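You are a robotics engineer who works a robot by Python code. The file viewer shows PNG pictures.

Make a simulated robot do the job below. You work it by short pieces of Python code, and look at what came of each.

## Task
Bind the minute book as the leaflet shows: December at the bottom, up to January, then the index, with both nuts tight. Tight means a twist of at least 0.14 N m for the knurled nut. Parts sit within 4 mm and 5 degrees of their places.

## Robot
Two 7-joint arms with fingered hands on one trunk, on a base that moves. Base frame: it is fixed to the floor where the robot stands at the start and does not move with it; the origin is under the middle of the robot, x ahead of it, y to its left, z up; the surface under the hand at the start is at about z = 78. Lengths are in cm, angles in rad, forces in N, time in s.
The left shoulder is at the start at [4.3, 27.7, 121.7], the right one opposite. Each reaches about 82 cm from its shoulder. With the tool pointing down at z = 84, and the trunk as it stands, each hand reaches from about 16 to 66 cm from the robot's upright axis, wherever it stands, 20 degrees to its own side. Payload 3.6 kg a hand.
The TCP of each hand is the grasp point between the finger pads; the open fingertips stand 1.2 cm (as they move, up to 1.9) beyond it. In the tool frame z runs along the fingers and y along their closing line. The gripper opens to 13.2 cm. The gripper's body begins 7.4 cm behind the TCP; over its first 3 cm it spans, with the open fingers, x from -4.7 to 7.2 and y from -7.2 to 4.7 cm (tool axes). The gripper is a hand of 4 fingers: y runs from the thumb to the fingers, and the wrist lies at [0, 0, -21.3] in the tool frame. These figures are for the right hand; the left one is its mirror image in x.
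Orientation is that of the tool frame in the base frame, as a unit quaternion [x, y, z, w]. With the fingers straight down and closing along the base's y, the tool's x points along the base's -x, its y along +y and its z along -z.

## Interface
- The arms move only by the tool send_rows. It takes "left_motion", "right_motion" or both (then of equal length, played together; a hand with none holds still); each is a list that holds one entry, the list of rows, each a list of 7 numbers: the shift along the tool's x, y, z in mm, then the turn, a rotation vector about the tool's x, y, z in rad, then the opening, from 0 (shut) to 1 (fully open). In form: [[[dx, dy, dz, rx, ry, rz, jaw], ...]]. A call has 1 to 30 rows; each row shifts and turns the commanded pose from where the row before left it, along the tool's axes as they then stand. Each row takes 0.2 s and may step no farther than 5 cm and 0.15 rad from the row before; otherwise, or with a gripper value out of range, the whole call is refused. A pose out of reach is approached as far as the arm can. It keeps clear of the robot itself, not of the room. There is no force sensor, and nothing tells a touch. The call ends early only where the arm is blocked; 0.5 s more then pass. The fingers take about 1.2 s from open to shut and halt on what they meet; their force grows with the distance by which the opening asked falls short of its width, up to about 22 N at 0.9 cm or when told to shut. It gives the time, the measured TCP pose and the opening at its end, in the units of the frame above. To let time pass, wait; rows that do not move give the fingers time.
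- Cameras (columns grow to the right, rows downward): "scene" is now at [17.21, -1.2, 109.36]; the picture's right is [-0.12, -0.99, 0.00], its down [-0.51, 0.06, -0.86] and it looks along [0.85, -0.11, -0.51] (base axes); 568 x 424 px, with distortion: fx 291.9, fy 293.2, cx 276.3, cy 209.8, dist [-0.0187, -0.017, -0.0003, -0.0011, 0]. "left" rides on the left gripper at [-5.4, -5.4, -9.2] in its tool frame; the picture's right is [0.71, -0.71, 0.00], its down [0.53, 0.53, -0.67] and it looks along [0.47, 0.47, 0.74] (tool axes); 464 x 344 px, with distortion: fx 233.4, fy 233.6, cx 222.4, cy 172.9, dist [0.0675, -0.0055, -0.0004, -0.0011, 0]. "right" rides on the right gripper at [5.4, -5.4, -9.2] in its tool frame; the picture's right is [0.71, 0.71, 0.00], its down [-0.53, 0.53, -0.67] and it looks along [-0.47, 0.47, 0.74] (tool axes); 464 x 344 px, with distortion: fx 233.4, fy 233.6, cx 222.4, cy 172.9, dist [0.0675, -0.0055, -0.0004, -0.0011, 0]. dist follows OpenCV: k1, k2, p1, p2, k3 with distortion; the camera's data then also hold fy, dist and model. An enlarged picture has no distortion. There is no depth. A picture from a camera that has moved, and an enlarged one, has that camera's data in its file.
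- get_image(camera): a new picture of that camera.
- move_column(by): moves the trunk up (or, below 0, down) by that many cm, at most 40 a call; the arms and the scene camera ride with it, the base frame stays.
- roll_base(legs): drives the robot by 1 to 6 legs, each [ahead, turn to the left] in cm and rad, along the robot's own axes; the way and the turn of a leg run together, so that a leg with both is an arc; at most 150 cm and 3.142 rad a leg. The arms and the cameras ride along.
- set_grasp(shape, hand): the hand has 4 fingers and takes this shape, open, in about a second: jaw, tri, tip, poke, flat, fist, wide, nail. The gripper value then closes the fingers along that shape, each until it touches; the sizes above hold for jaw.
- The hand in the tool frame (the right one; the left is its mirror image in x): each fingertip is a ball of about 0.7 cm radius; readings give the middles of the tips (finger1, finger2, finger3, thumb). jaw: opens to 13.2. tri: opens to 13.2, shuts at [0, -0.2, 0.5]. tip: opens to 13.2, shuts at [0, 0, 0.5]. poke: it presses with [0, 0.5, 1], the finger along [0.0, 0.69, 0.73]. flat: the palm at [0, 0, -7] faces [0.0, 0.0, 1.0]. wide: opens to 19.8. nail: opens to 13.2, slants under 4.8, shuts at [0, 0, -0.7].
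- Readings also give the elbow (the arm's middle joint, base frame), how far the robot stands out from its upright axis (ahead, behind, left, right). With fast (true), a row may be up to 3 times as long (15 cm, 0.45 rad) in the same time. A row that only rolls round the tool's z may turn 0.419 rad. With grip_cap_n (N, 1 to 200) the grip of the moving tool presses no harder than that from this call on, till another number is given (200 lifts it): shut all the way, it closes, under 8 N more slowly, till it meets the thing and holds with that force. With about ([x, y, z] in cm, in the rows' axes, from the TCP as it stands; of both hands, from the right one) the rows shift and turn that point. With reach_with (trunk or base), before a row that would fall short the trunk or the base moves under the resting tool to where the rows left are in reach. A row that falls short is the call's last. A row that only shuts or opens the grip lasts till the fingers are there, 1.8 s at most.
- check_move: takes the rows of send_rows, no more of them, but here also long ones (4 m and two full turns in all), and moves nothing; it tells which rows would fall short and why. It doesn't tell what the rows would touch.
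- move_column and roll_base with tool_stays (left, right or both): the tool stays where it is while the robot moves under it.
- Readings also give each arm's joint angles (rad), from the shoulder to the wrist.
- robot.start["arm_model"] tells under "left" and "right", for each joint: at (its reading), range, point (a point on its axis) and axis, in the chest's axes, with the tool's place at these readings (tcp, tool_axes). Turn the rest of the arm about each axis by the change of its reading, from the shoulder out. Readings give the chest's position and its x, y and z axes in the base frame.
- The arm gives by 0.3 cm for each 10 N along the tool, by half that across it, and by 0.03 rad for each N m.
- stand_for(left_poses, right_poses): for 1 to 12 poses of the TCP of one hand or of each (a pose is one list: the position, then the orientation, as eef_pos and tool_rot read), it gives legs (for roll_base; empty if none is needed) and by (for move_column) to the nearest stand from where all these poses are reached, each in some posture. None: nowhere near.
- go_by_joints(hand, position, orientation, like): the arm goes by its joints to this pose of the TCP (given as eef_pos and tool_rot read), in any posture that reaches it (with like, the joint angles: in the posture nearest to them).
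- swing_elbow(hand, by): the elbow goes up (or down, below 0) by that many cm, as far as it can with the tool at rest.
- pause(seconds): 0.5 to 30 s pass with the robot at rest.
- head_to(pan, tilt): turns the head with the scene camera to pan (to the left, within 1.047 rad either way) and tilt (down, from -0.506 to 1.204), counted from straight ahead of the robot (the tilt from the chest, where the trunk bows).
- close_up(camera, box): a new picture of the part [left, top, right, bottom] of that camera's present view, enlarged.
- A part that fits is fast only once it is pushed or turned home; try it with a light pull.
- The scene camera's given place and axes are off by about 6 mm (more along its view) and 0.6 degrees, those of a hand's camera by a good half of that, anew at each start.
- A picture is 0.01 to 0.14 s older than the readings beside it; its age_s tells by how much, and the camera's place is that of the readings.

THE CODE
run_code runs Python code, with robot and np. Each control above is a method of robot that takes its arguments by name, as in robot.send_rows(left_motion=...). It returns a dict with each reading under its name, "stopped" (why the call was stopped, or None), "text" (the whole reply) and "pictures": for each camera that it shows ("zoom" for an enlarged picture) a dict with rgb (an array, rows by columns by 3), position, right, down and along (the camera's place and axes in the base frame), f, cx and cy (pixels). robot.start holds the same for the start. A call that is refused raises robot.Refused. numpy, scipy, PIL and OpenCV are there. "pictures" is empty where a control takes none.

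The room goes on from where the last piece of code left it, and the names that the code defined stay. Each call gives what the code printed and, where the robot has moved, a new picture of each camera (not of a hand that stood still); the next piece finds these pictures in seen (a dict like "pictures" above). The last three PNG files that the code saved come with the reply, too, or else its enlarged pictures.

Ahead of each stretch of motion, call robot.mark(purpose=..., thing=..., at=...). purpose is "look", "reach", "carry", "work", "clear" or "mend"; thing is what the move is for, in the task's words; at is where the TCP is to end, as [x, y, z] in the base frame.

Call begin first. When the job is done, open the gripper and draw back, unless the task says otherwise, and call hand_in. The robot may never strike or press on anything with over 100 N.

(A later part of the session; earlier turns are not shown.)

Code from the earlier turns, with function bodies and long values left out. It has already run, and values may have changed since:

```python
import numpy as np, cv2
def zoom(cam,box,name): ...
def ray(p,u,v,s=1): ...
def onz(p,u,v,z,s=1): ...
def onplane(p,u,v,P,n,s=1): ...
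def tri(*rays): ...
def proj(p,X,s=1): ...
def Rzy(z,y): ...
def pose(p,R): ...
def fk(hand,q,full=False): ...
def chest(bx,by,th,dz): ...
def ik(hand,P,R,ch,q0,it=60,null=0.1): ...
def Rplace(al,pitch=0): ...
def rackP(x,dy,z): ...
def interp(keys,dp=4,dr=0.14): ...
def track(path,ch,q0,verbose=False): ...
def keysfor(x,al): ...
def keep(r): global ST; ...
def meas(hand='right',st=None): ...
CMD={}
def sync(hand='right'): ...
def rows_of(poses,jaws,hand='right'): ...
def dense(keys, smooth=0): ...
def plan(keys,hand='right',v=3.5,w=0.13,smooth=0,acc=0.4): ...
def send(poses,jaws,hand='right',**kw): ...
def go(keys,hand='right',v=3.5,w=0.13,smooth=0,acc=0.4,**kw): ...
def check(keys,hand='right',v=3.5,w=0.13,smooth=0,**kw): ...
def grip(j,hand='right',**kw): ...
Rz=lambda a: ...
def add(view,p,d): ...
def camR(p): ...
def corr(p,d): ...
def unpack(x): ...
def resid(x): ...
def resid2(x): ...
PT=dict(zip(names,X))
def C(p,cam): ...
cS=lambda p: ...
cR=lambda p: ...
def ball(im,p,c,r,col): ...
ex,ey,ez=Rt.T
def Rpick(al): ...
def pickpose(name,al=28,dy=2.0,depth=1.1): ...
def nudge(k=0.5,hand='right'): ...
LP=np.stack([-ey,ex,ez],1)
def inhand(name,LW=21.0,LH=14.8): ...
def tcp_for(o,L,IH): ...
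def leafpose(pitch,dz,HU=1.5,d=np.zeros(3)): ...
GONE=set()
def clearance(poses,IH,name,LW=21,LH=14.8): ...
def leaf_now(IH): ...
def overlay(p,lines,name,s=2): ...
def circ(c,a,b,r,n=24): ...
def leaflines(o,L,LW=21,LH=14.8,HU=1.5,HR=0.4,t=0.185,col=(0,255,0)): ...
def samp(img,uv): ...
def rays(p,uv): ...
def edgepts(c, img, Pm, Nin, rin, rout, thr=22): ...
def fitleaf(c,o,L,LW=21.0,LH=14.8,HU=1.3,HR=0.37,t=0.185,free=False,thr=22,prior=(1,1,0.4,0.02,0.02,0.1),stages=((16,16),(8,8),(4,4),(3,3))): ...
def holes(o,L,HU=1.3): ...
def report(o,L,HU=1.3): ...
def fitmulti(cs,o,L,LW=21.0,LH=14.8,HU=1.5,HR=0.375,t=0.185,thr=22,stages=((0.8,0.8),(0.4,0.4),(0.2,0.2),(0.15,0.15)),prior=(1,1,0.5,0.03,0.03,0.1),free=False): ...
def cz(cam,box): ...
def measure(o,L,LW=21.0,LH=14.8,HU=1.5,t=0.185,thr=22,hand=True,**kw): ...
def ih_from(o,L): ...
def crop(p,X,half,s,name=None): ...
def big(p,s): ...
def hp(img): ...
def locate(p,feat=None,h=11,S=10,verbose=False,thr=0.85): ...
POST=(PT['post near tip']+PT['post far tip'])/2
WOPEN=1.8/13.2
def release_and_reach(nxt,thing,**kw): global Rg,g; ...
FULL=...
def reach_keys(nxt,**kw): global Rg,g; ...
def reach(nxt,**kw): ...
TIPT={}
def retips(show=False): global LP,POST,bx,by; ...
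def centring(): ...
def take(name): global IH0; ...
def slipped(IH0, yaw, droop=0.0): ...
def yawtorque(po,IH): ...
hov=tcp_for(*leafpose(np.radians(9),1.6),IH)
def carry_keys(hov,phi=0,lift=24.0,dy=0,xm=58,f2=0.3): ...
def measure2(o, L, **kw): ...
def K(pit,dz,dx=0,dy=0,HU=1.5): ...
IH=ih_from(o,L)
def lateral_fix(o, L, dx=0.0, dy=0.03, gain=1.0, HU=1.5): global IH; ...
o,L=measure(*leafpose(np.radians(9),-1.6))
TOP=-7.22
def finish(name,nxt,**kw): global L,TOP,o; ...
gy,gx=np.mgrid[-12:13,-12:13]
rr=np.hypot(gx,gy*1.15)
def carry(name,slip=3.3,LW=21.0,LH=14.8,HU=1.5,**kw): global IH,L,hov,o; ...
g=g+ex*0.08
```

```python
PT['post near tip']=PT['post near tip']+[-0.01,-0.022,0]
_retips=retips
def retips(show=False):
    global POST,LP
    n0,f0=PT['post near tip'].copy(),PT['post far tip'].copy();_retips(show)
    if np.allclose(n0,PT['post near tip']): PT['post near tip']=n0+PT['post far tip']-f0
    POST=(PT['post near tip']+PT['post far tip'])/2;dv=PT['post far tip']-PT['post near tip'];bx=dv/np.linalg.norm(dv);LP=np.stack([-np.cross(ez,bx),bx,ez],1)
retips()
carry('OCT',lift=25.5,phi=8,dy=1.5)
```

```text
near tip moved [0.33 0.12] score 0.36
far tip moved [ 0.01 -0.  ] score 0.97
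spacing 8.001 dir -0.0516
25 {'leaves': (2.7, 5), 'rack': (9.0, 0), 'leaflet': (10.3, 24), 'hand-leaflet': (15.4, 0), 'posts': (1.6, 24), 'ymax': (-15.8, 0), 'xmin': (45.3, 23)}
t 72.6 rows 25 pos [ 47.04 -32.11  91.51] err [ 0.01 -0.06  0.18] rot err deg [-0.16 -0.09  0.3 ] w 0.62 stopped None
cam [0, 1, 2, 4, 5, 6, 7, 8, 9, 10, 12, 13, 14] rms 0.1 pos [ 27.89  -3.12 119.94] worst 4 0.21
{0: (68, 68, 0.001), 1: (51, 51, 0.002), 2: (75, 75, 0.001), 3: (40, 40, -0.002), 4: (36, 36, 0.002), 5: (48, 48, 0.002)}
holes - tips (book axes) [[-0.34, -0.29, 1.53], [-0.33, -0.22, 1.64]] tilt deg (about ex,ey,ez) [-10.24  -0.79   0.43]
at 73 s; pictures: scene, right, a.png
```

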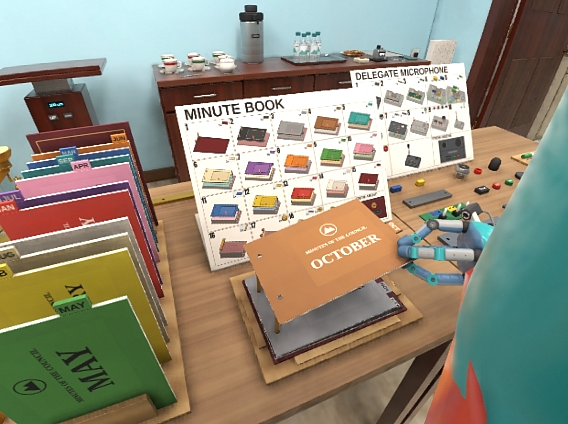

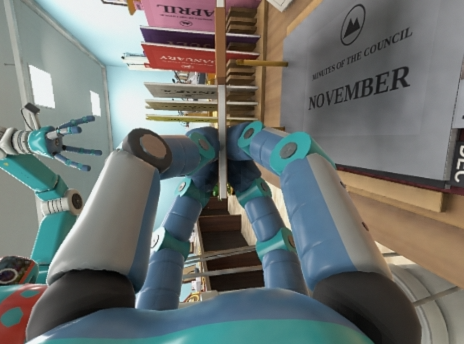

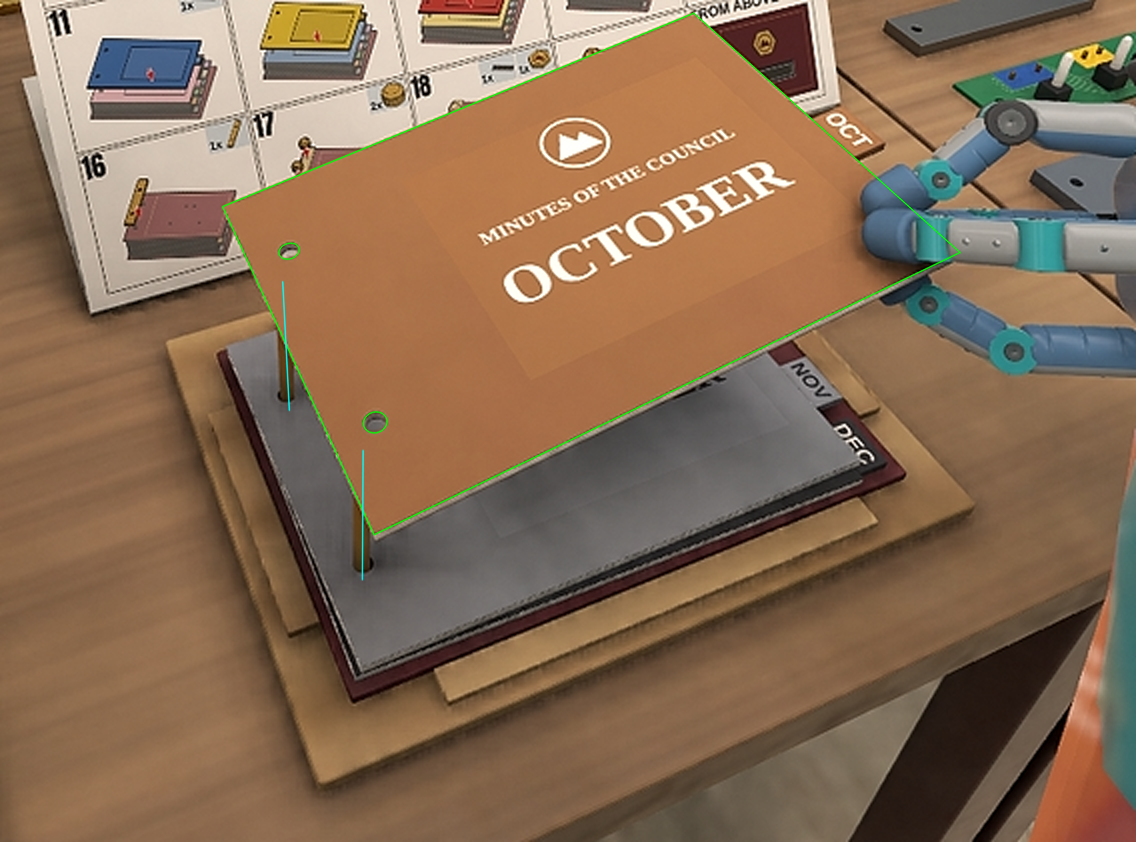

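```python
def thread(LW=21.0,LH=14.8,HU=1.5,pit=10,**kw):
    global IH,o,L
    IH=ih_from(o,L);zz=-1.5
    go([K(pit,0.65,0.01,0.04,HU),K(pit,zz,0.01,0.04,HU)],v=0.6,acc=0.6)
    for k in range(3):
        o,L=measure(*leafpose(np.radians(pit-1),-1.2,HU),LW=LW,LH=LH,HU=HU,**kw)
        z=holes(o,L,HU)[:,2]-POST[2]
        if z.max()<-1.05: print('through');return True
        if z.max()>-0.45 or k==2: raise RuntimeError('not through')
        lateral_fix(o,L,HU=HU);zz=-1.9
        go([K(pit,-1.2,0.01,0.03,HU),K(pit,zz,0.01,0.03,HU)],v=0.5,acc=0.6)
thread()
finish('OCT','SEP',al=28,dy=2.0)
```

```text
t 74.7 rows 7 pos [ 47.19 -31.82  88.11] err [-0.09 -0.09 -0.13] rot err deg [ 0.04 -0.23  0.28] w 0.63 stopped None
cam [0, 1, 2, 4, 5, 6, 7, 9, 10, 12, 13, 14] rms 0.07 pos [ 27.87  -3.08 119.93] worst 0 0.19
{0: (67, 67, -0.002), 1: (53, 53, 0.001), 2: (78, 78, -0.0), 3: (33, 33, -0.002), 4: (25, 37, 0.009), 5: (34, 47, 0.004)}
holes - tips (book axes) [[-0.03, -0.04, -1.56], [-0.02, -0.04, -1.5]] tilt deg (about ex,ey,ez) [-9.49 -0.44 -0.04]
through
t 76.1 rows 5 pos [ 47.3  -31.82  83.49] err [ 0.01 -0.05 -0.02] rot err deg [ 0.19 -0.01 -0.01] w 0.6 stopped None
t 77.4 rows 1 pos [ 47.3  -31.83  83.53] err [ 0.01 -0.06  0.02] rot err deg [ 0.28 -0.13 -0.14] w 1.88 stopped None
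t 79.3 rows 4 pos [ 44.44 -35.58  83.48] err [-0.16 -0.21 -0.03] rot err deg [ 0.28 -0.13 -0.14] w 1.68 stopped None
cam [0, 1, 3, 4, 5, 6, 7, 8, 9, 10, 12, 13, 14, 15] rms 0.09 pos [ 27.91  -3.12 120.07] worst 15 0.18
{0: (68, 68, -0.002), 1: (60, 60, 0.002), 2: (84, 85, -0.001), 3: (38, 38, -0.001), 4: (30, 34, 0.005), 5: (36, 41, 0.005)}
holes - tips (book axes) [[0.02, -0.06, -6.45], [0.03, -0.05, -6.45]] tilt deg (about ex,ey,ez) [-0.07 -0.05  0.05]
rise 0.39 tilt 0.09
near tip moved [-0.  0.] score 0.93
far tip moved [ 0. -0.] score 0.95
spacing 7.999 dir -0.0516
t 84.1 rows 19 pos [ 76.13  -0.   102.89] err [-0.1  -0.01  0.14] rot err deg [ 0.06 -0.23  0.09] w 1.68 stopped None
at 84 s; pictures: scene, right, a.png, c.png
```

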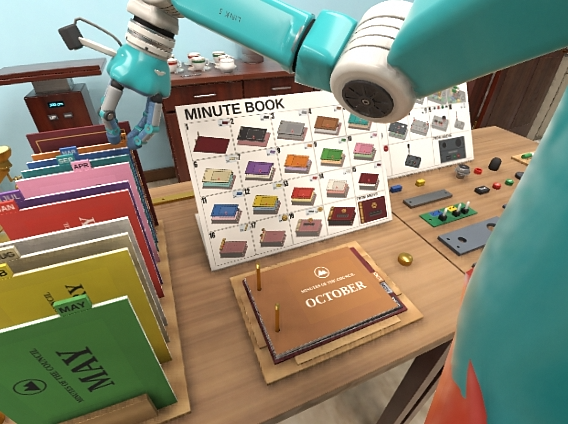

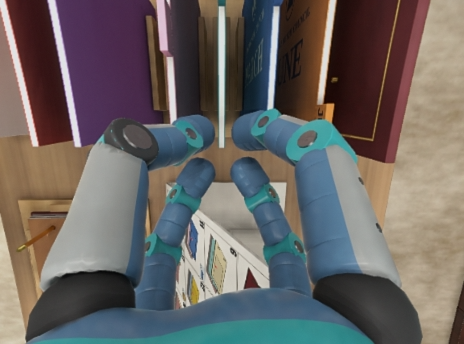

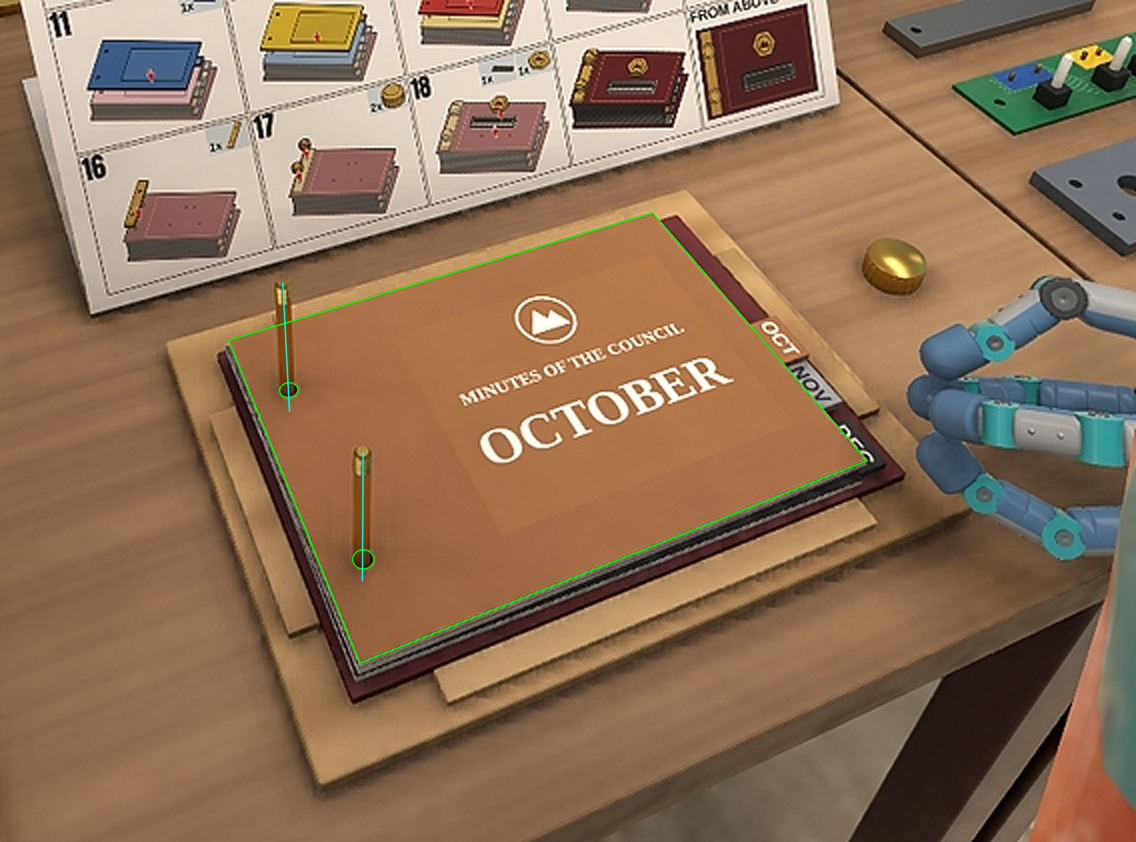

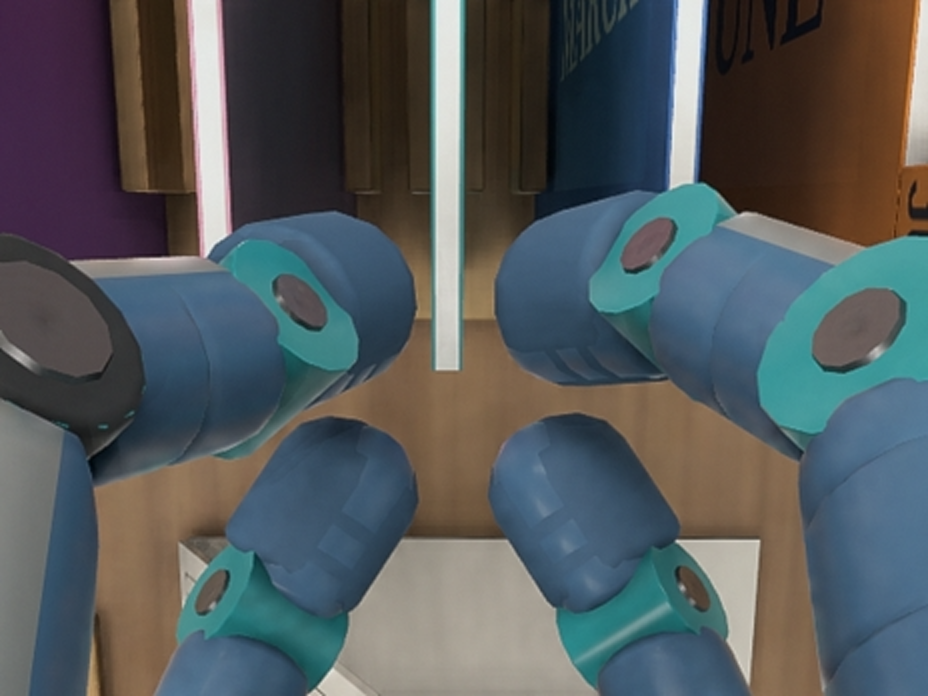

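```python
g=g-ex*0.08
take('SEP')
carry('SEP',slip=3.8,lift=25.5,phi=12,dy=2)
thread()
```

```text
t 85.2 rows 4 pos [76.31  1.93 98.9 ] err [ 0.06 -0.05 -0.14] rot err deg [ 0.01 -0.16  0.22] w 1.68 stopped None
t 86.5 rows 1 pos [76.29  1.93 98.89] err [ 0.04 -0.05 -0.15] rot err deg [ 0.01 -0.16  0.22] w 0.45 stopped None
[[0.94, 0.01, 0.49], [0.0, 0.77, 0.52], [-0.86, -0.06, 0.47], [0.11, -0.73, 0.41]]
24 {'leaves': (2.6, 6), 'rack': (9.0, 0), 'leaflet': (7.9, 2), 'hand-leaflet': (4.2, 0), 'posts': (1.6, 23), 'ymax': (-15.3, 6), 'xmin': (45.3, 22)}
t 92.5 rows 24 pos [ 46.99 -32.    91.47] err [-0.1  -0.08  0.06] rot err deg [-0.13  0.31  0.01] w 0.4 stopped None
cam [0, 1, 2, 4, 5, 6, 7, 8, 9, 10, 12, 13, 14] rms 0.1 pos [ 27.89  -3.14 119.98] worst 4 0.31
{0: (68, 68, 0.002), 1: (51, 51, 0.002), 2: (76, 76, 0.001), 3: (40, 40, 0.001), 4: (39, 39, 0.001), 5: (48, 48, -0.002)}
holes - tips (book axes) [[-0.29, -0.28, 1.51], [-0.29, -0.3, 1.49]] tilt deg (about ex,ey,ez) [-9.89  0.16 -0.13]
t 94.2 rows 6 pos [ 47.26 -31.7   88.61] err [-0.19 -0.09  0.18] rot err deg [ 0.17 -0.06 -0.13] w 0.4 stopped None
cam [0, 1, 2, 4, 5, 6, 7, 8, 9, 10, 12, 13, 14] rms 0.09 pos [ 27.89  -3.1  119.98] worst 7 0.27
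{0: (69, 69, -0.002), 1: (52, 52, 0.002), 2: (79, 79, -0.0), 3: (42, 42, 0.001), 4: (29, 38, 0.012), 5: (33, 43, 0.008)}
holes - tips (book axes) [[0.14, -0.01, -1.42], [0.14, -0.02, -1.37]] tilt deg (about ex,ey,ez) [-9.78 -0.32 -0.11]
through
at 94 s; pictures: scene, right, a.png
```

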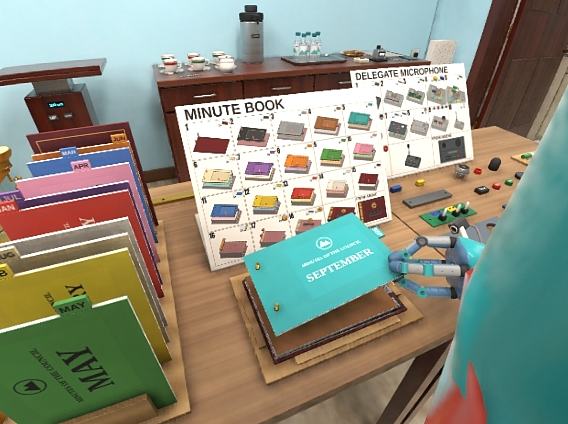

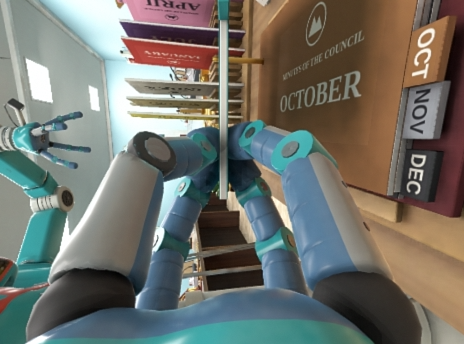

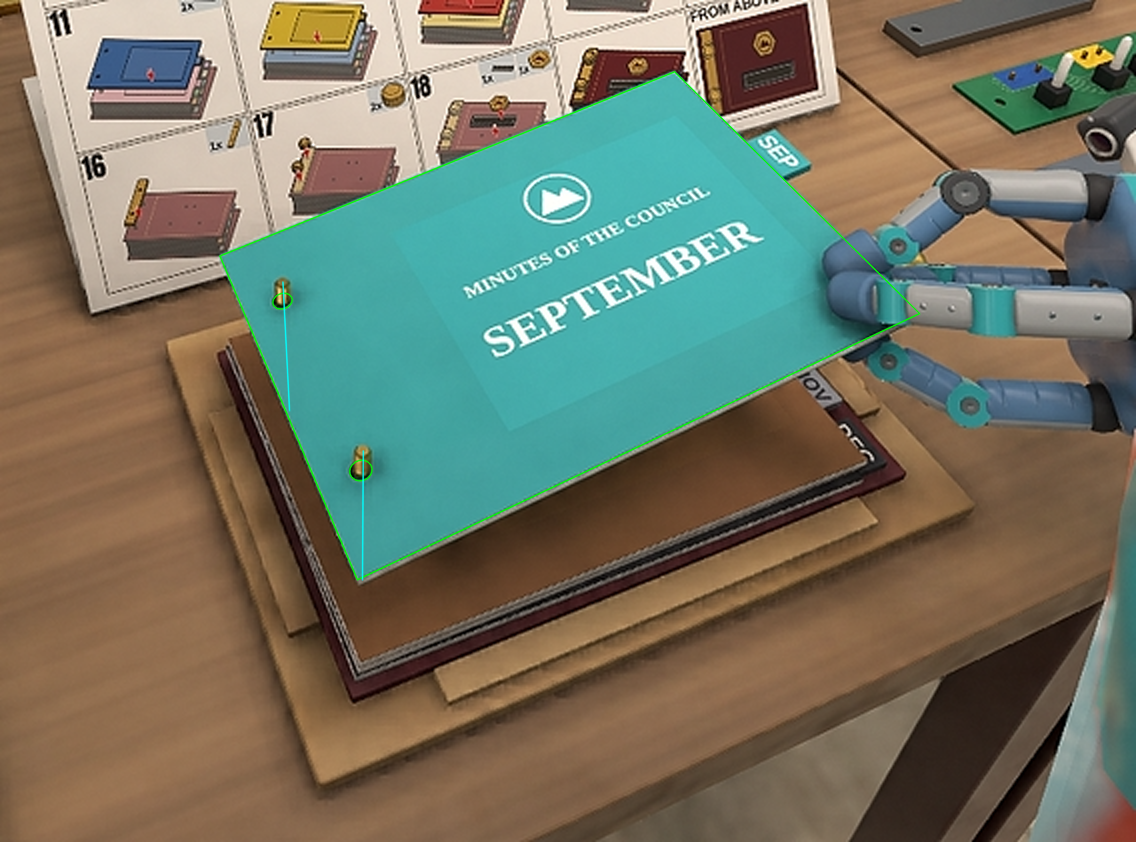

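```python
finish('SEP','AUG',al=30,dy=1.9)
```

```text
t 95.5 rows 4 pos [ 47.32 -31.67  84.34] err [-0.04 -0.01  0.25] rot err deg [-0.03  0.08 -0.31] w 0.4 stopped None
t 96.8 rows 1 pos [ 47.3  -31.69  84.36] err [-0.06 -0.03  0.27] rot err deg [ 0.05 -0.05 -0.24] w 2.05 stopped None
t 98.1 rows 4 pos [ 44.71 -35.34  84.32] err [-0.08  0.02  0.23] rot err deg [ 0.05 -0.05 -0.24] w 1.93 stopped None
cam [0, 1, 3, 4, 5, 6, 7, 8, 9, 10, 12, 13, 14, 15] rms 0.09 pos [ 27.89  -3.1  120.  ] worst 7 0.21
{0: (68, 68, 0.003), 1: (60, 60, -0.0), 2: (85, 86, 0.001), 3: (36, 36, -0.002), 4: (30, 38, 0.005), 5: (35, 41, -0.001)}
holes - tips (book axes) [[0.12, -0.09, -6.12], [0.12, -0.0, -6.12]] tilt deg (about ex,ey,ez) [-0.1   0.03  0.6 ]
rise 0.33 tilt 0.11
near tip moved [-0.01  0.01] score 0.94
far tip moved [-0.01  0.01] score 0.93
spacing 7.999 dir -0.0523
t 102.1 rows 18 pos [ 55.78   0.57 102.7 ] err [-0.07 -0.22  0.04] rot err deg [-0.    0.23 -0.37] w 1.93 stopped None
at 102 s; pictures: scene, right, a.png, c.png
```

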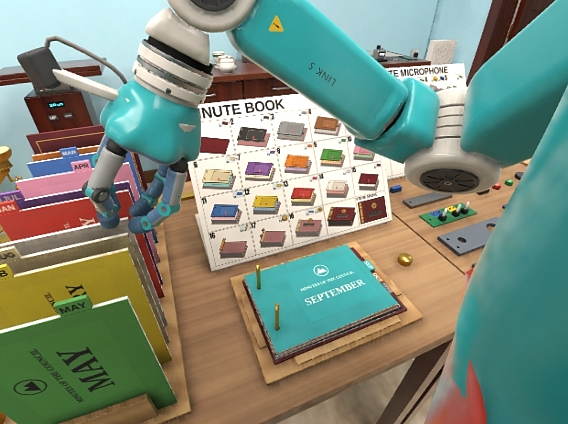

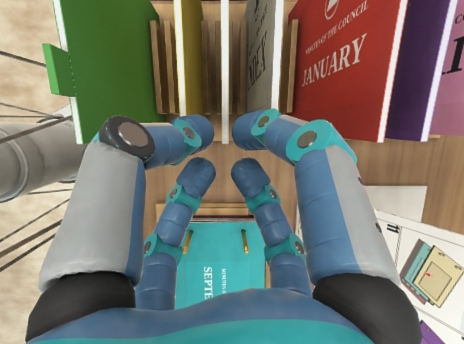

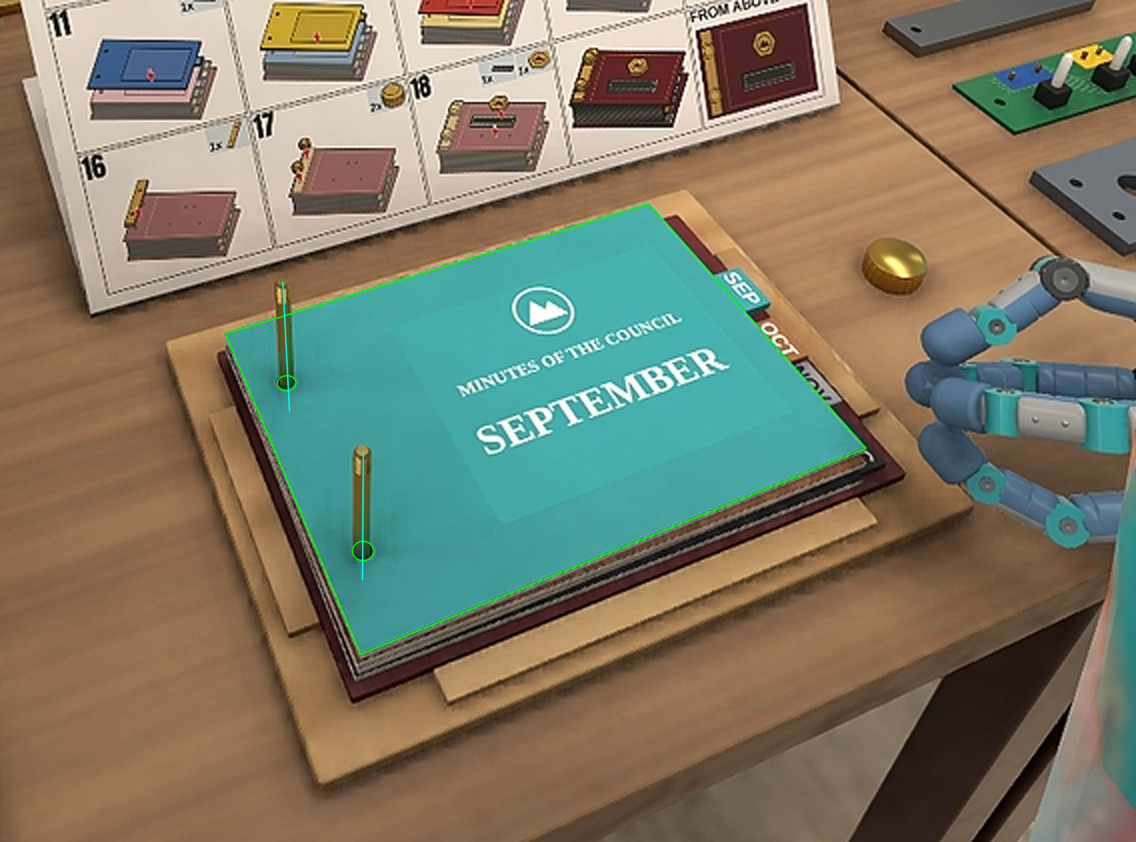

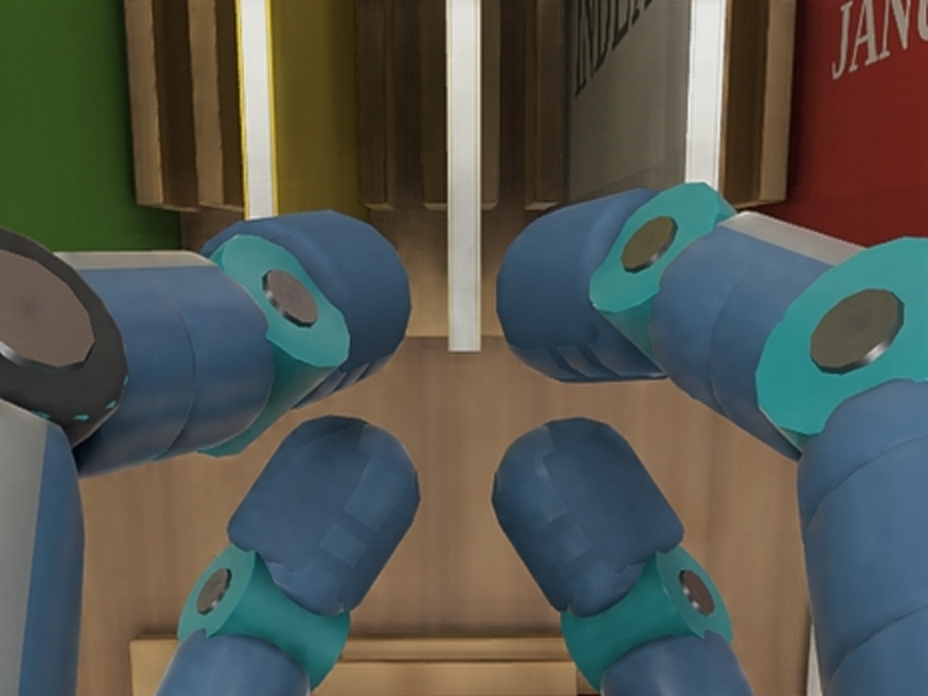

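```python
def carry(name,slip=3.5,LW=21.0,LH=14.8,HU=1.5,thr=22,**kw):
    global IH,o,L,hov
    IH=slipped(IH0,slip);hov=tcp_for(*leafpose(np.radians(9.5),1.5,HU,d=ex*0.25+ey*0.2),IH)
    keys=carry_keys(hov,**kw);po,ja=plan(keys,v=4,w=0.13,smooth=4);cl=clearance(po,IH,name,LW,LH);print(len(po),cl)
    ix=np.unique(np.linspace(0,len(po)-1,min(30,len(po))).round().astype(int))
    r=robot.check_move(right_motion=[rows_of([po[i] for i in ix],[ja[i] for i in ix])])
    if not r['text'].startswith('every row') or cl.get('leaves',(9,))[0]<1.8 or cl['leaflet'][0]<3 or cl['hand-leaflet'][0]<0.5: print(r['text']);raise RuntimeError('path')
    robot.mark(purpose='carry',thing=FULL[name],at=[47,-32,round(float(POST[2]+TOP+3.8),1)])
    send(po,ja)
    o,L=measure(*leafpose(np.radians(9.5),1.5,HU),LW=LW,LH=LH,HU=HU,thr=thr)
g=g+ex*0.05
take('AUG')
carry('AUG',lift=25.5,phi=3,dy=0.5)
```

```text
t 103.3 rows 4 pos [56.07  3.16 99.1 ] err [0.06 0.27 0.07] rot err deg [-0.07 -0.08  0.19] w 1.93 stopped None
t 104.5 rows 1 pos [56.11  3.12 99.09] err [0.1  0.23 0.06] rot err deg [-0.07 -0.08  0.19] w 0.62 stopped None
[[0.81, -0.01, 0.47], [0.02, 0.73, 0.51], [-0.87, -0.06, 0.45], [0.01, -0.8, 0.4]]
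25 {'leaves': (2.6, 15), 'rack': (9.0, 0), 'leaflet': (10.0, 24), 'hand-leaflet': (20.3, 0), 'posts': (1.6, 24), 'ymax': (-16.1, 0), 'xmin': (45.6, 24)}
t 110.0 rows 25 pos [ 47.38 -31.59  91.04] err [ 0.03  0.25 -0.23] rot err deg [0.17 0.08 0.16] w 0.66 stopped None
cam [0, 1, 2, 4, 5, 6, 7, 8, 9, 10, 12, 13, 14] rms 0.1 pos [ 27.9   -3.14 120.09] worst 4 0.29
{0: (68, 68, -0.002), 1: (51, 51, 0.001), 2: (77, 77, 0.0), 3: (37, 37, -0.001), 4: (39, 39, -0.007), 5: (48, 48, -0.007)}
holes - tips (book axes) [[0.19, 0.24, 1.24], [0.19, 0.21, 1.31]] tilt deg (about ex,ey,ez) [-9.67 -0.46 -0.24]
at 110 s; pictures: scene, right, a.png
```

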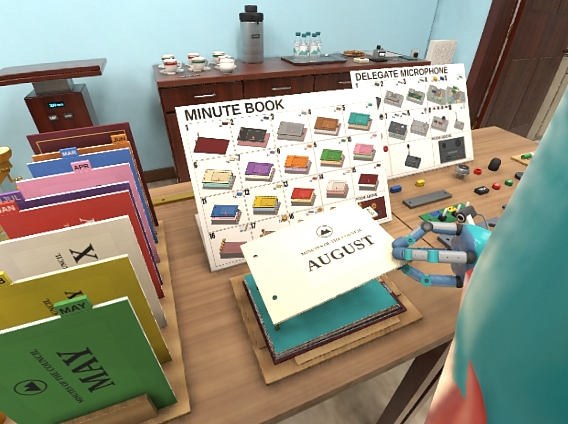

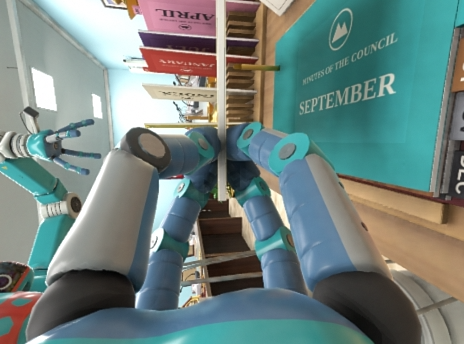

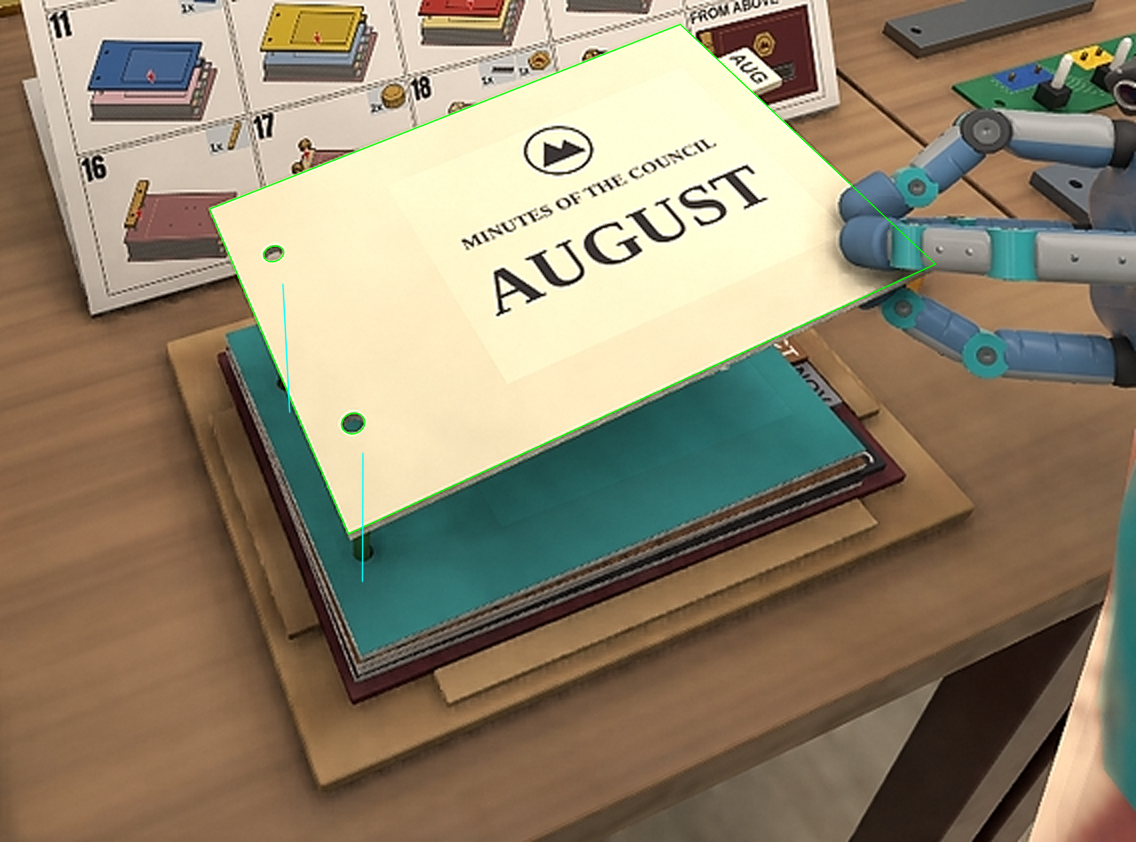

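```python
thread()
finish('AUG','JUL',al=30,dy=1.9)
```

```text
t 111.6 rows 6 pos [ 47.25 -31.95  88.67] err [0.   0.07 0.02] rot err deg [ 0.21 -0.22 -0.19] w 0.67 stopped None
cam [0, 1, 2, 4, 5, 6, 7, 8, 9, 10, 12, 13, 14] rms 0.07 pos [ 27.88  -3.14 120.07] worst 0 0.16
{0: (67, 67, -0.002), 1: (52, 52, 0.0), 2: (77, 77, 0.001), 3: (33, 36, -0.001), 4: (28, 35, -0.005), 5: (27, 40, 0.006)}
holes - tips (book axes) [[0.01, -0.04, -0.85], [0.01, -0.06, -0.68]] tilt deg (about ex,ey,ez) [-8.67 -1.2  -0.19]
t 112.5 rows 3 pos [ 47.38 -31.95  88.2 ] err [ 0.09  0.   -0.05] rot err deg [ 0.21 -0.22 -0.29] w 0.67 stopped None
cam [0, 1, 2, 4, 5, 6, 7, 8, 9, 10, 12, 13, 14] rms 0.12 pos [ 27.87  -3.12 120.06] worst 4 0.39
{0: (68, 68, -0.002), 1: (52, 52, -0.001), 2: (77, 77, 0.0), 3: (39, 39, -0.0), 4: (31, 34, -0.002), 5: (31, 45, 0.002)}
holes - tips (book axes) [[-0.01, -0.05, -1.48], [-0.01, -0.03, -1.39]] tilt deg (about ex,ey,ez) [-9.39 -0.61  0.09]
through
t 113.8 rows 4 pos [ 47.25 -31.94  84.81] err [-0.01  0.04  0.15] rot err deg [ 0.06  0.1  -0.16] w 0.69 stopped None
t 115.0 rows 1 pos [ 47.24 -31.94  84.83] err [-0.02  0.04  0.17] rot err deg [ 0.2   0.04 -0.21] w 1.69 stopped None
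t 116.4 rows 4 pos [ 44.53 -35.61  84.81] err [-0.05 -0.01  0.15] rot err deg [ 0.35 -0.01 -0.27] w 1.61 stopped None
cam [0, 1, 2, 4, 5, 6, 7, 9, 10, 12, 13, 14, 15] rms 0.1 pos [ 27.88  -3.09 120.  ] worst 7 0.27
{0: (68, 68, 0.001), 1: (59, 59, -0.002), 2: (83, 83, 0.0), 3: (38, 38, 0.0), 4: (25, 38, -0.002), 5: (39, 47, -0.006)}
holes - tips (book axes) [[-0.01, -0.04, -5.65], [-0.01, 0.05, -5.63]] tilt deg (about ex,ey,ez) [-0.05 -0.1   0.62]
rise 0.46 tilt 0.12
near tip moved [-0. -0.] score 0.9
far tip moved [ 0.01 -0.01] score 0.92
spacing 8.014 dir -0.0523
t 120.5 rows 18 pos [ 67.22   0.37 102.7 ] err [-0.23  0.15  0.04] rot err deg [-0.1   0.12 -0.13] w 1.77 stopped None
at 120 s; pictures: scene, right, a.png, c.png
```

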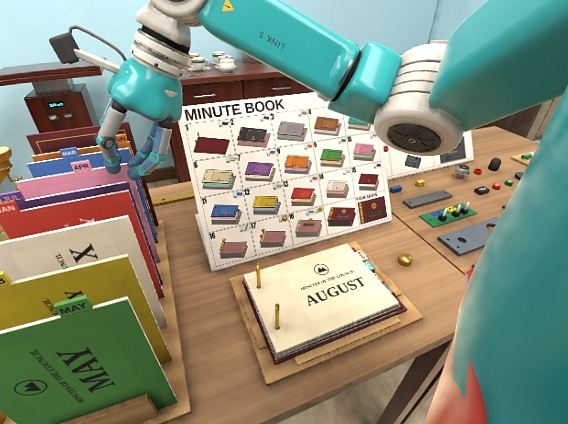

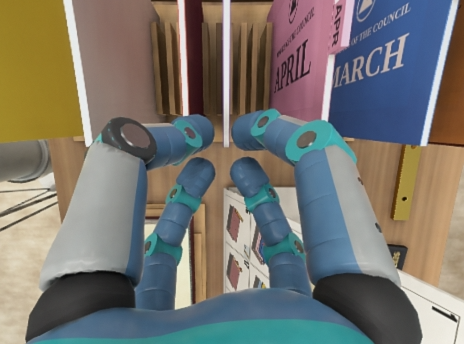

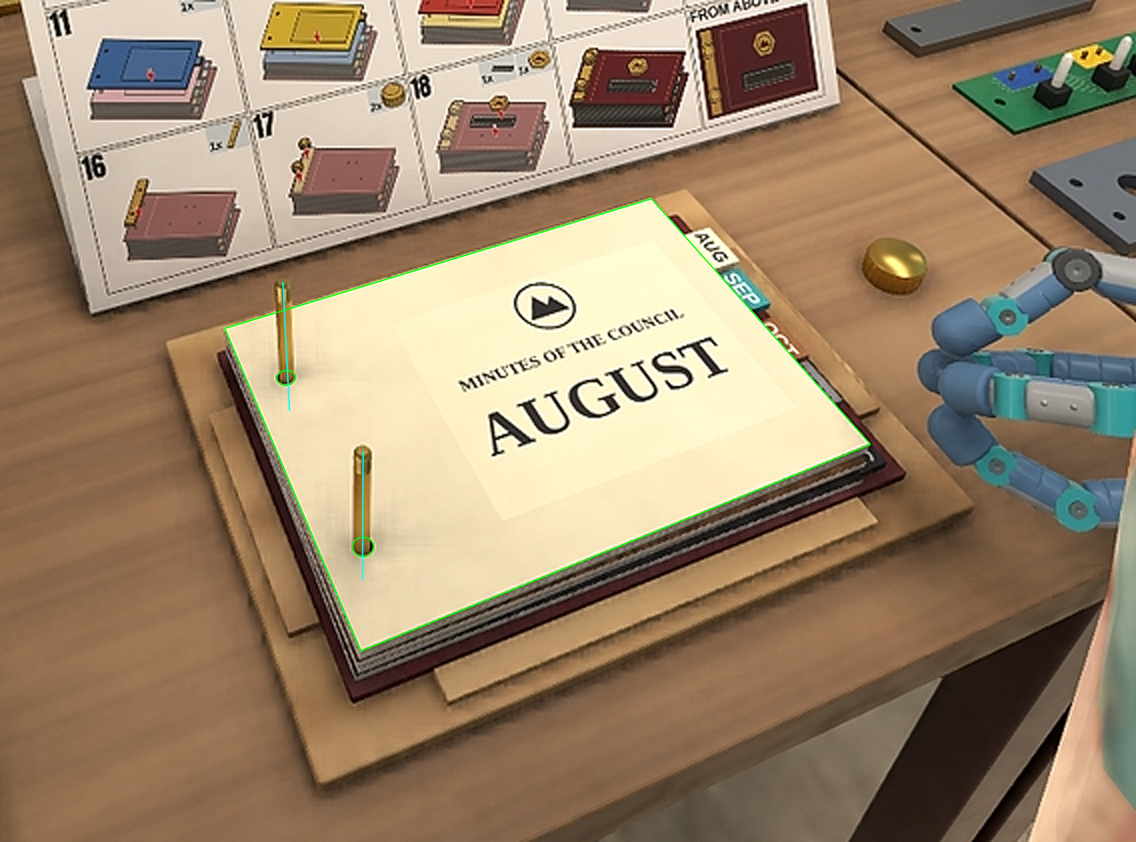

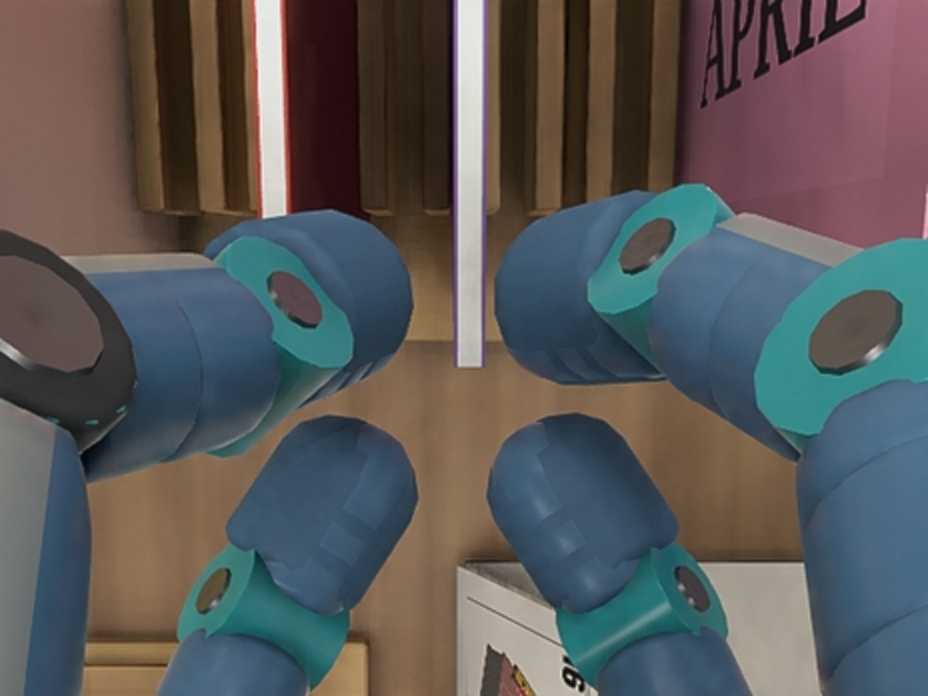

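```python
def thread(LW=21.0,LH=14.8,HU=1.5,pit=10,**kw):
    global IH,o,L
    IH=ih_from(o,L);zz=-1.5
    go([K(pit,0.65,0.01,0.06,HU),K(pit,zz,0.01,0.07,HU)],v=0.6,acc=0.6)
    for k in range(3):
        o,L=measure(*leafpose(np.radians(pit-1),-1.2,HU),LW=LW,LH=LH,HU=HU,**kw)
        z=holes(o,L,HU)[:,2]-POST[2]
        if z.max()<-1.05: print('through');return True
        if z.max()>-0.45 or k==2: raise RuntimeError('not through')
        lateral_fix(o,L,HU=HU);zz=-1.9
        go([K(pit,-1.2,0.01,0.04,HU),K(pit,zz,0.01,0.04,HU)],v=0.5,acc=0.6)
g=g+ex*0.06
take('JUL')
carry('JUL',slip=3.3,lift=25.5,phi=10,dy=2)
thread()
```

```text
t 121.6 rows 4 pos [67.71  2.21 99.1 ] err [ 0.1  -0.1   0.08] rot err deg [-0.06  0.02 -0.16] w 1.77 stopped None
t 123.6 rows 1 pos [67.66  2.33 99.26] err [0.05 0.02 0.24] rot err deg [-0.15  0.   -0.27] w 0.69 stopped None
[[0.82, -0.02, 0.39], [-0.05, 0.86, 0.43], [-0.87, 0.09, 0.5], [-0.03, -0.94, 0.36]]
24 {'leaves': (2.7, 5), 'rack': (9.0, 0), 'leaflet': (7.9, 0), 'hand-leaflet': (10.6, 0), 'posts': (1.6, 23), 'ymax': (-15.5, 0), 'xmin': (45.6, 23)}
t 128.7 rows 24 pos [ 47.55 -32.11  91.09] err [ 0.31 -0.19 -0.21] rot err deg [-0.   -0.07  0.29] w 0.69 stopped None
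cam [0, 1, 2, 4, 5, 6, 7, 9, 10, 12, 13, 14] rms 0.11 pos [ 27.89  -3.09 119.96] worst 7 0.38
{0: (68, 68, 0.003), 1: (51, 51, 0.003), 2: (75, 76, 0.001), 3: (43, 43, -0.002), 4: (39, 39, 0.003), 5: (48, 48, 0.0)}
holes - tips (book axes) [[0.42, -0.26, 1.08], [0.4, -0.24, 1.24]] tilt deg (about ex,ey,ez) [-10.11  -1.07   0.06]
t 130.2 rows 6 pos [ 46.93 -31.76  88.7 ] err [ 0.05 -0.18 -0.01] rot err deg [ 0.79 -0.16  0.11] w 0.7 stopped None
cam [0, 1, 2, 5, 6, 7, 9, 10, 12, 13, 14] rms 0.1 pos [ 27.84  -3.18 119.97] worst 0 0.31
{0: (67, 67, 0.008), 1: (53, 53, 0.001), 2: (74, 74, 0.002), 3: (42, 42, -0.0), 4: (36, 36, -0.002), 5: (48, 48, 0.002)}
holes - tips (book axes) [[0.09, 0.18, 0.01], [0.07, 0.09, 0.31]] tilt deg (about ex,ey,ez) [-5.89 -2.11 -0.71]
Traceback (most recent call last):
  File "code54", line 15, in <module>
    thread()
    ~~~~~~^^
  File "code54", line 9, in thread
    if z.max()>-0.45 or k==2: raise RuntimeError('not through')
                              ^^^^^^^^^^^^^^^^^^^^^^^^^^^^^^^^^
RuntimeError: not through
at 130 s; pictures: scene, right, a.png
```

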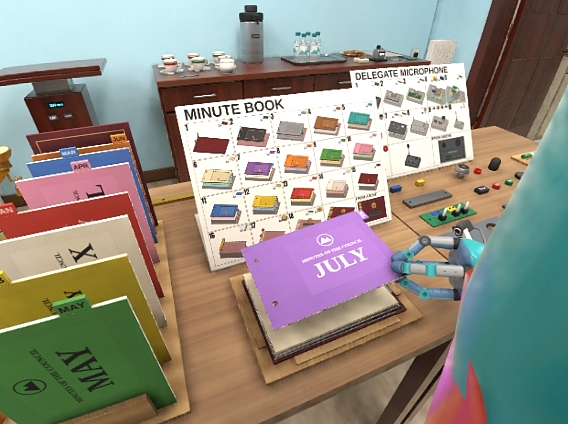

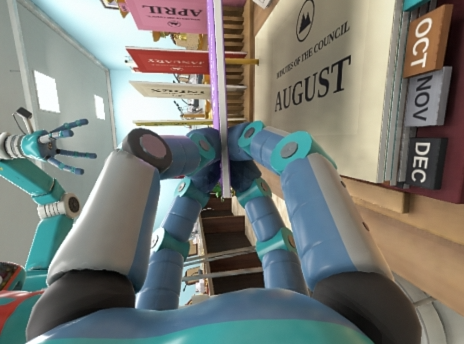

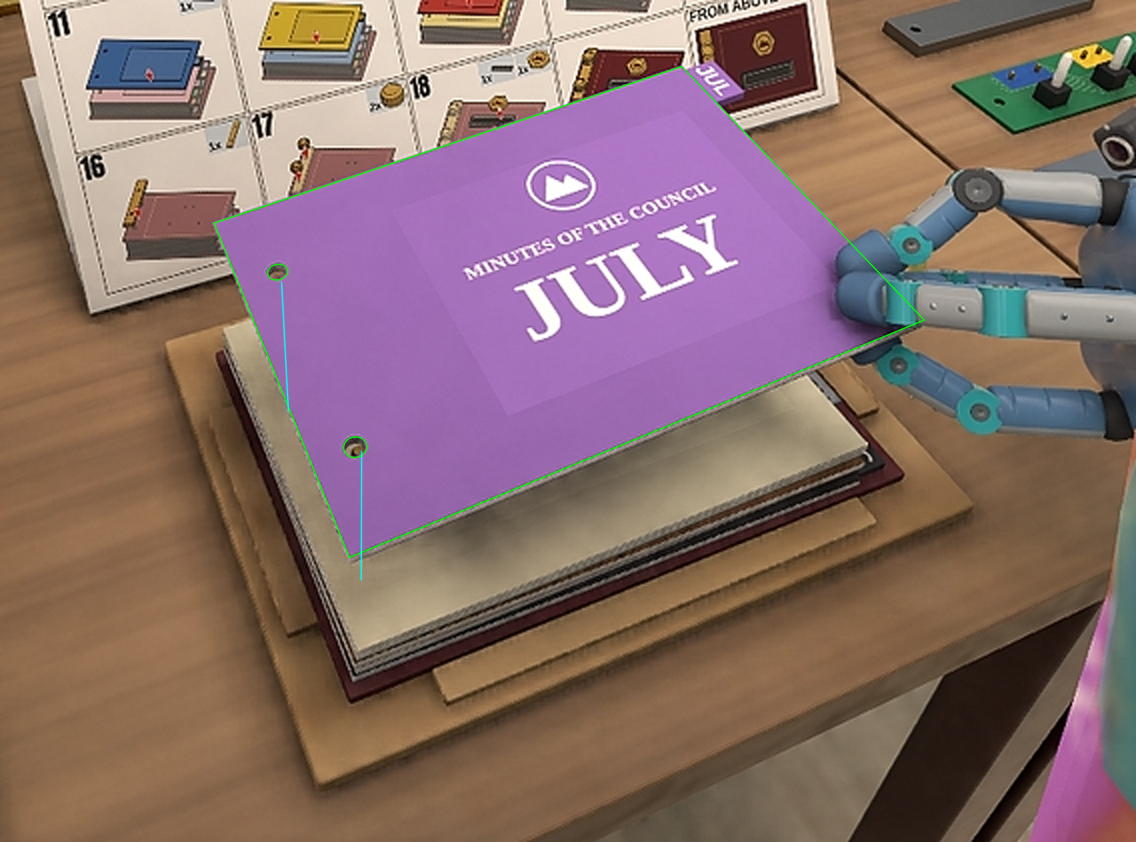

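```python
robot.mark(purpose='mend',thing='July leaf',at=[47,-32,90.5])
lateral_fix(o,L,gain=0.8)
go([K(10,0.55,0.0,0.04)],v=0.8,acc=0.6)
o,L=measure(*leafpose(np.radians(10),0.55))
def thread(LW=21.0,LH=14.8,HU=1.5,pit=10,**kw):
    global IH,o,L
    IH=ih_from(o,L);H=holes(o,L,HU);e=np.linalg.norm((H-[PT['post near tip'],PT['post far tip']])[:,:2],axis=1).max()
    if e>0.2 and H[0,2]-POST[2]>0.8:
        go([K(pit,0.55,0.0,0.04,HU)],v=0.8,acc=0.6)
        o,L=measure(*leafpose(np.radians(pit),0.55,HU),LW=LW,LH=LH,HU=HU,**kw);IH=ih_from(o,L);H=holes(o,L,HU)
    z0=min(0.65,max(0.35,H[0,2]-POST[2]-0.1))
    go([K(pit,z0,0.0,0.04,HU),K(pit,-1.5,0.0,0.06,HU)],v=0.55,acc=0.6)
    for k in range(3):
        o,L=measure(*leafpose(np.radians(pit-1),-1.0,HU),LW=LW,LH=LH,HU=HU,**kw)
        z=holes(o,L,HU)[:,2]-POST[2]
        if z.max()<-1.05: print('through');return True
        if z.max()>-0.45 or k==2: raise RuntimeError('not through')
        lateral_fix(o,L,HU=HU);zz=-1.9
        go([K(pit,-1.2,0.01,0.04,HU),K(pit,zz,0.01,0.04,HU)],v=0.5,acc=0.6)
robot.mark(purpose='carry',thing='July leaf',at=[47,-32,85])
thread()
```

```text
t 132.2 rows 4 pos [ 47.23 -31.85  90.71] err [ 0.27 -0.14 -0.05] rot err deg [ 0.18 -0.05  0.32] w 0.7 stopped None
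cam [0, 1, 2, 5, 6, 7, 9, 10, 12, 13, 14] rms 0.09 pos [ 27.88  -3.13 119.97] worst 5 0.2
{0: (68, 68, 0.003), 1: (52, 52, 0.002), 2: (74, 75, 0.002), 3: (41, 41, 0.003), 4: (37, 37, 0.004), 5: (48, 48, 0.002)}
holes - tips (book axes) [[-0.19, 0.05, 0.81], [-0.21, 0.13, 0.88]] tilt deg (about ex,ey,ez) [-9.2  -0.47  0.53]
t 132.9 rows 1 pos [ 47.17 -31.74  90.54] err [ 0.17 -0.08 -0.22] rot err deg [ 0.18 -0.14  0.23] w 0.7 stopped None
cam [0, 1, 2, 5, 6, 7, 9, 10, 12, 13, 14] rms 0.09 pos [ 27.87  -3.11 119.97] worst 7 0.18
{0: (68, 68, 0.0), 1: (53, 53, 0.002), 2: (77, 78, 0.002), 3: (42, 42, 0.002), 4: (39, 39, 0.003), 5: (48, 48, 0.004)}
holes - tips (book axes) [[0.17, 0.11, 0.48], [0.16, 0.08, 0.49]] tilt deg (about ex,ey,ez) [-10.03  -0.01  -0.21]
t 134.4 rows 5 pos [ 47.19 -31.86  88.55] err [ 0.29 -0.15 -0.22] rot err deg [ 0.42 -0.07 -0.09] w 0.66 stopped None
cam [0, 1, 2, 4, 5, 6, 7, 9, 10, 12, 13, 14] rms 0.06 pos [ 27.86  -3.1  119.95] worst 12 0.13
{0: (68, 68, 0.001), 1: (52, 52, 0.001), 2: (79, 79, 0.001), 3: (43, 43, 0.001), 4: (24, 34, 0.01), 5: (34, 44, 0.005)}
holes - tips (book axes) [[0.06, -0.04, -1.49], [0.05, -0.03, -1.49]] tilt deg (about ex,ey,ez) [-9.88 -0.03  0.05]
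through
at 134 s; pictures: scene, a.png
```

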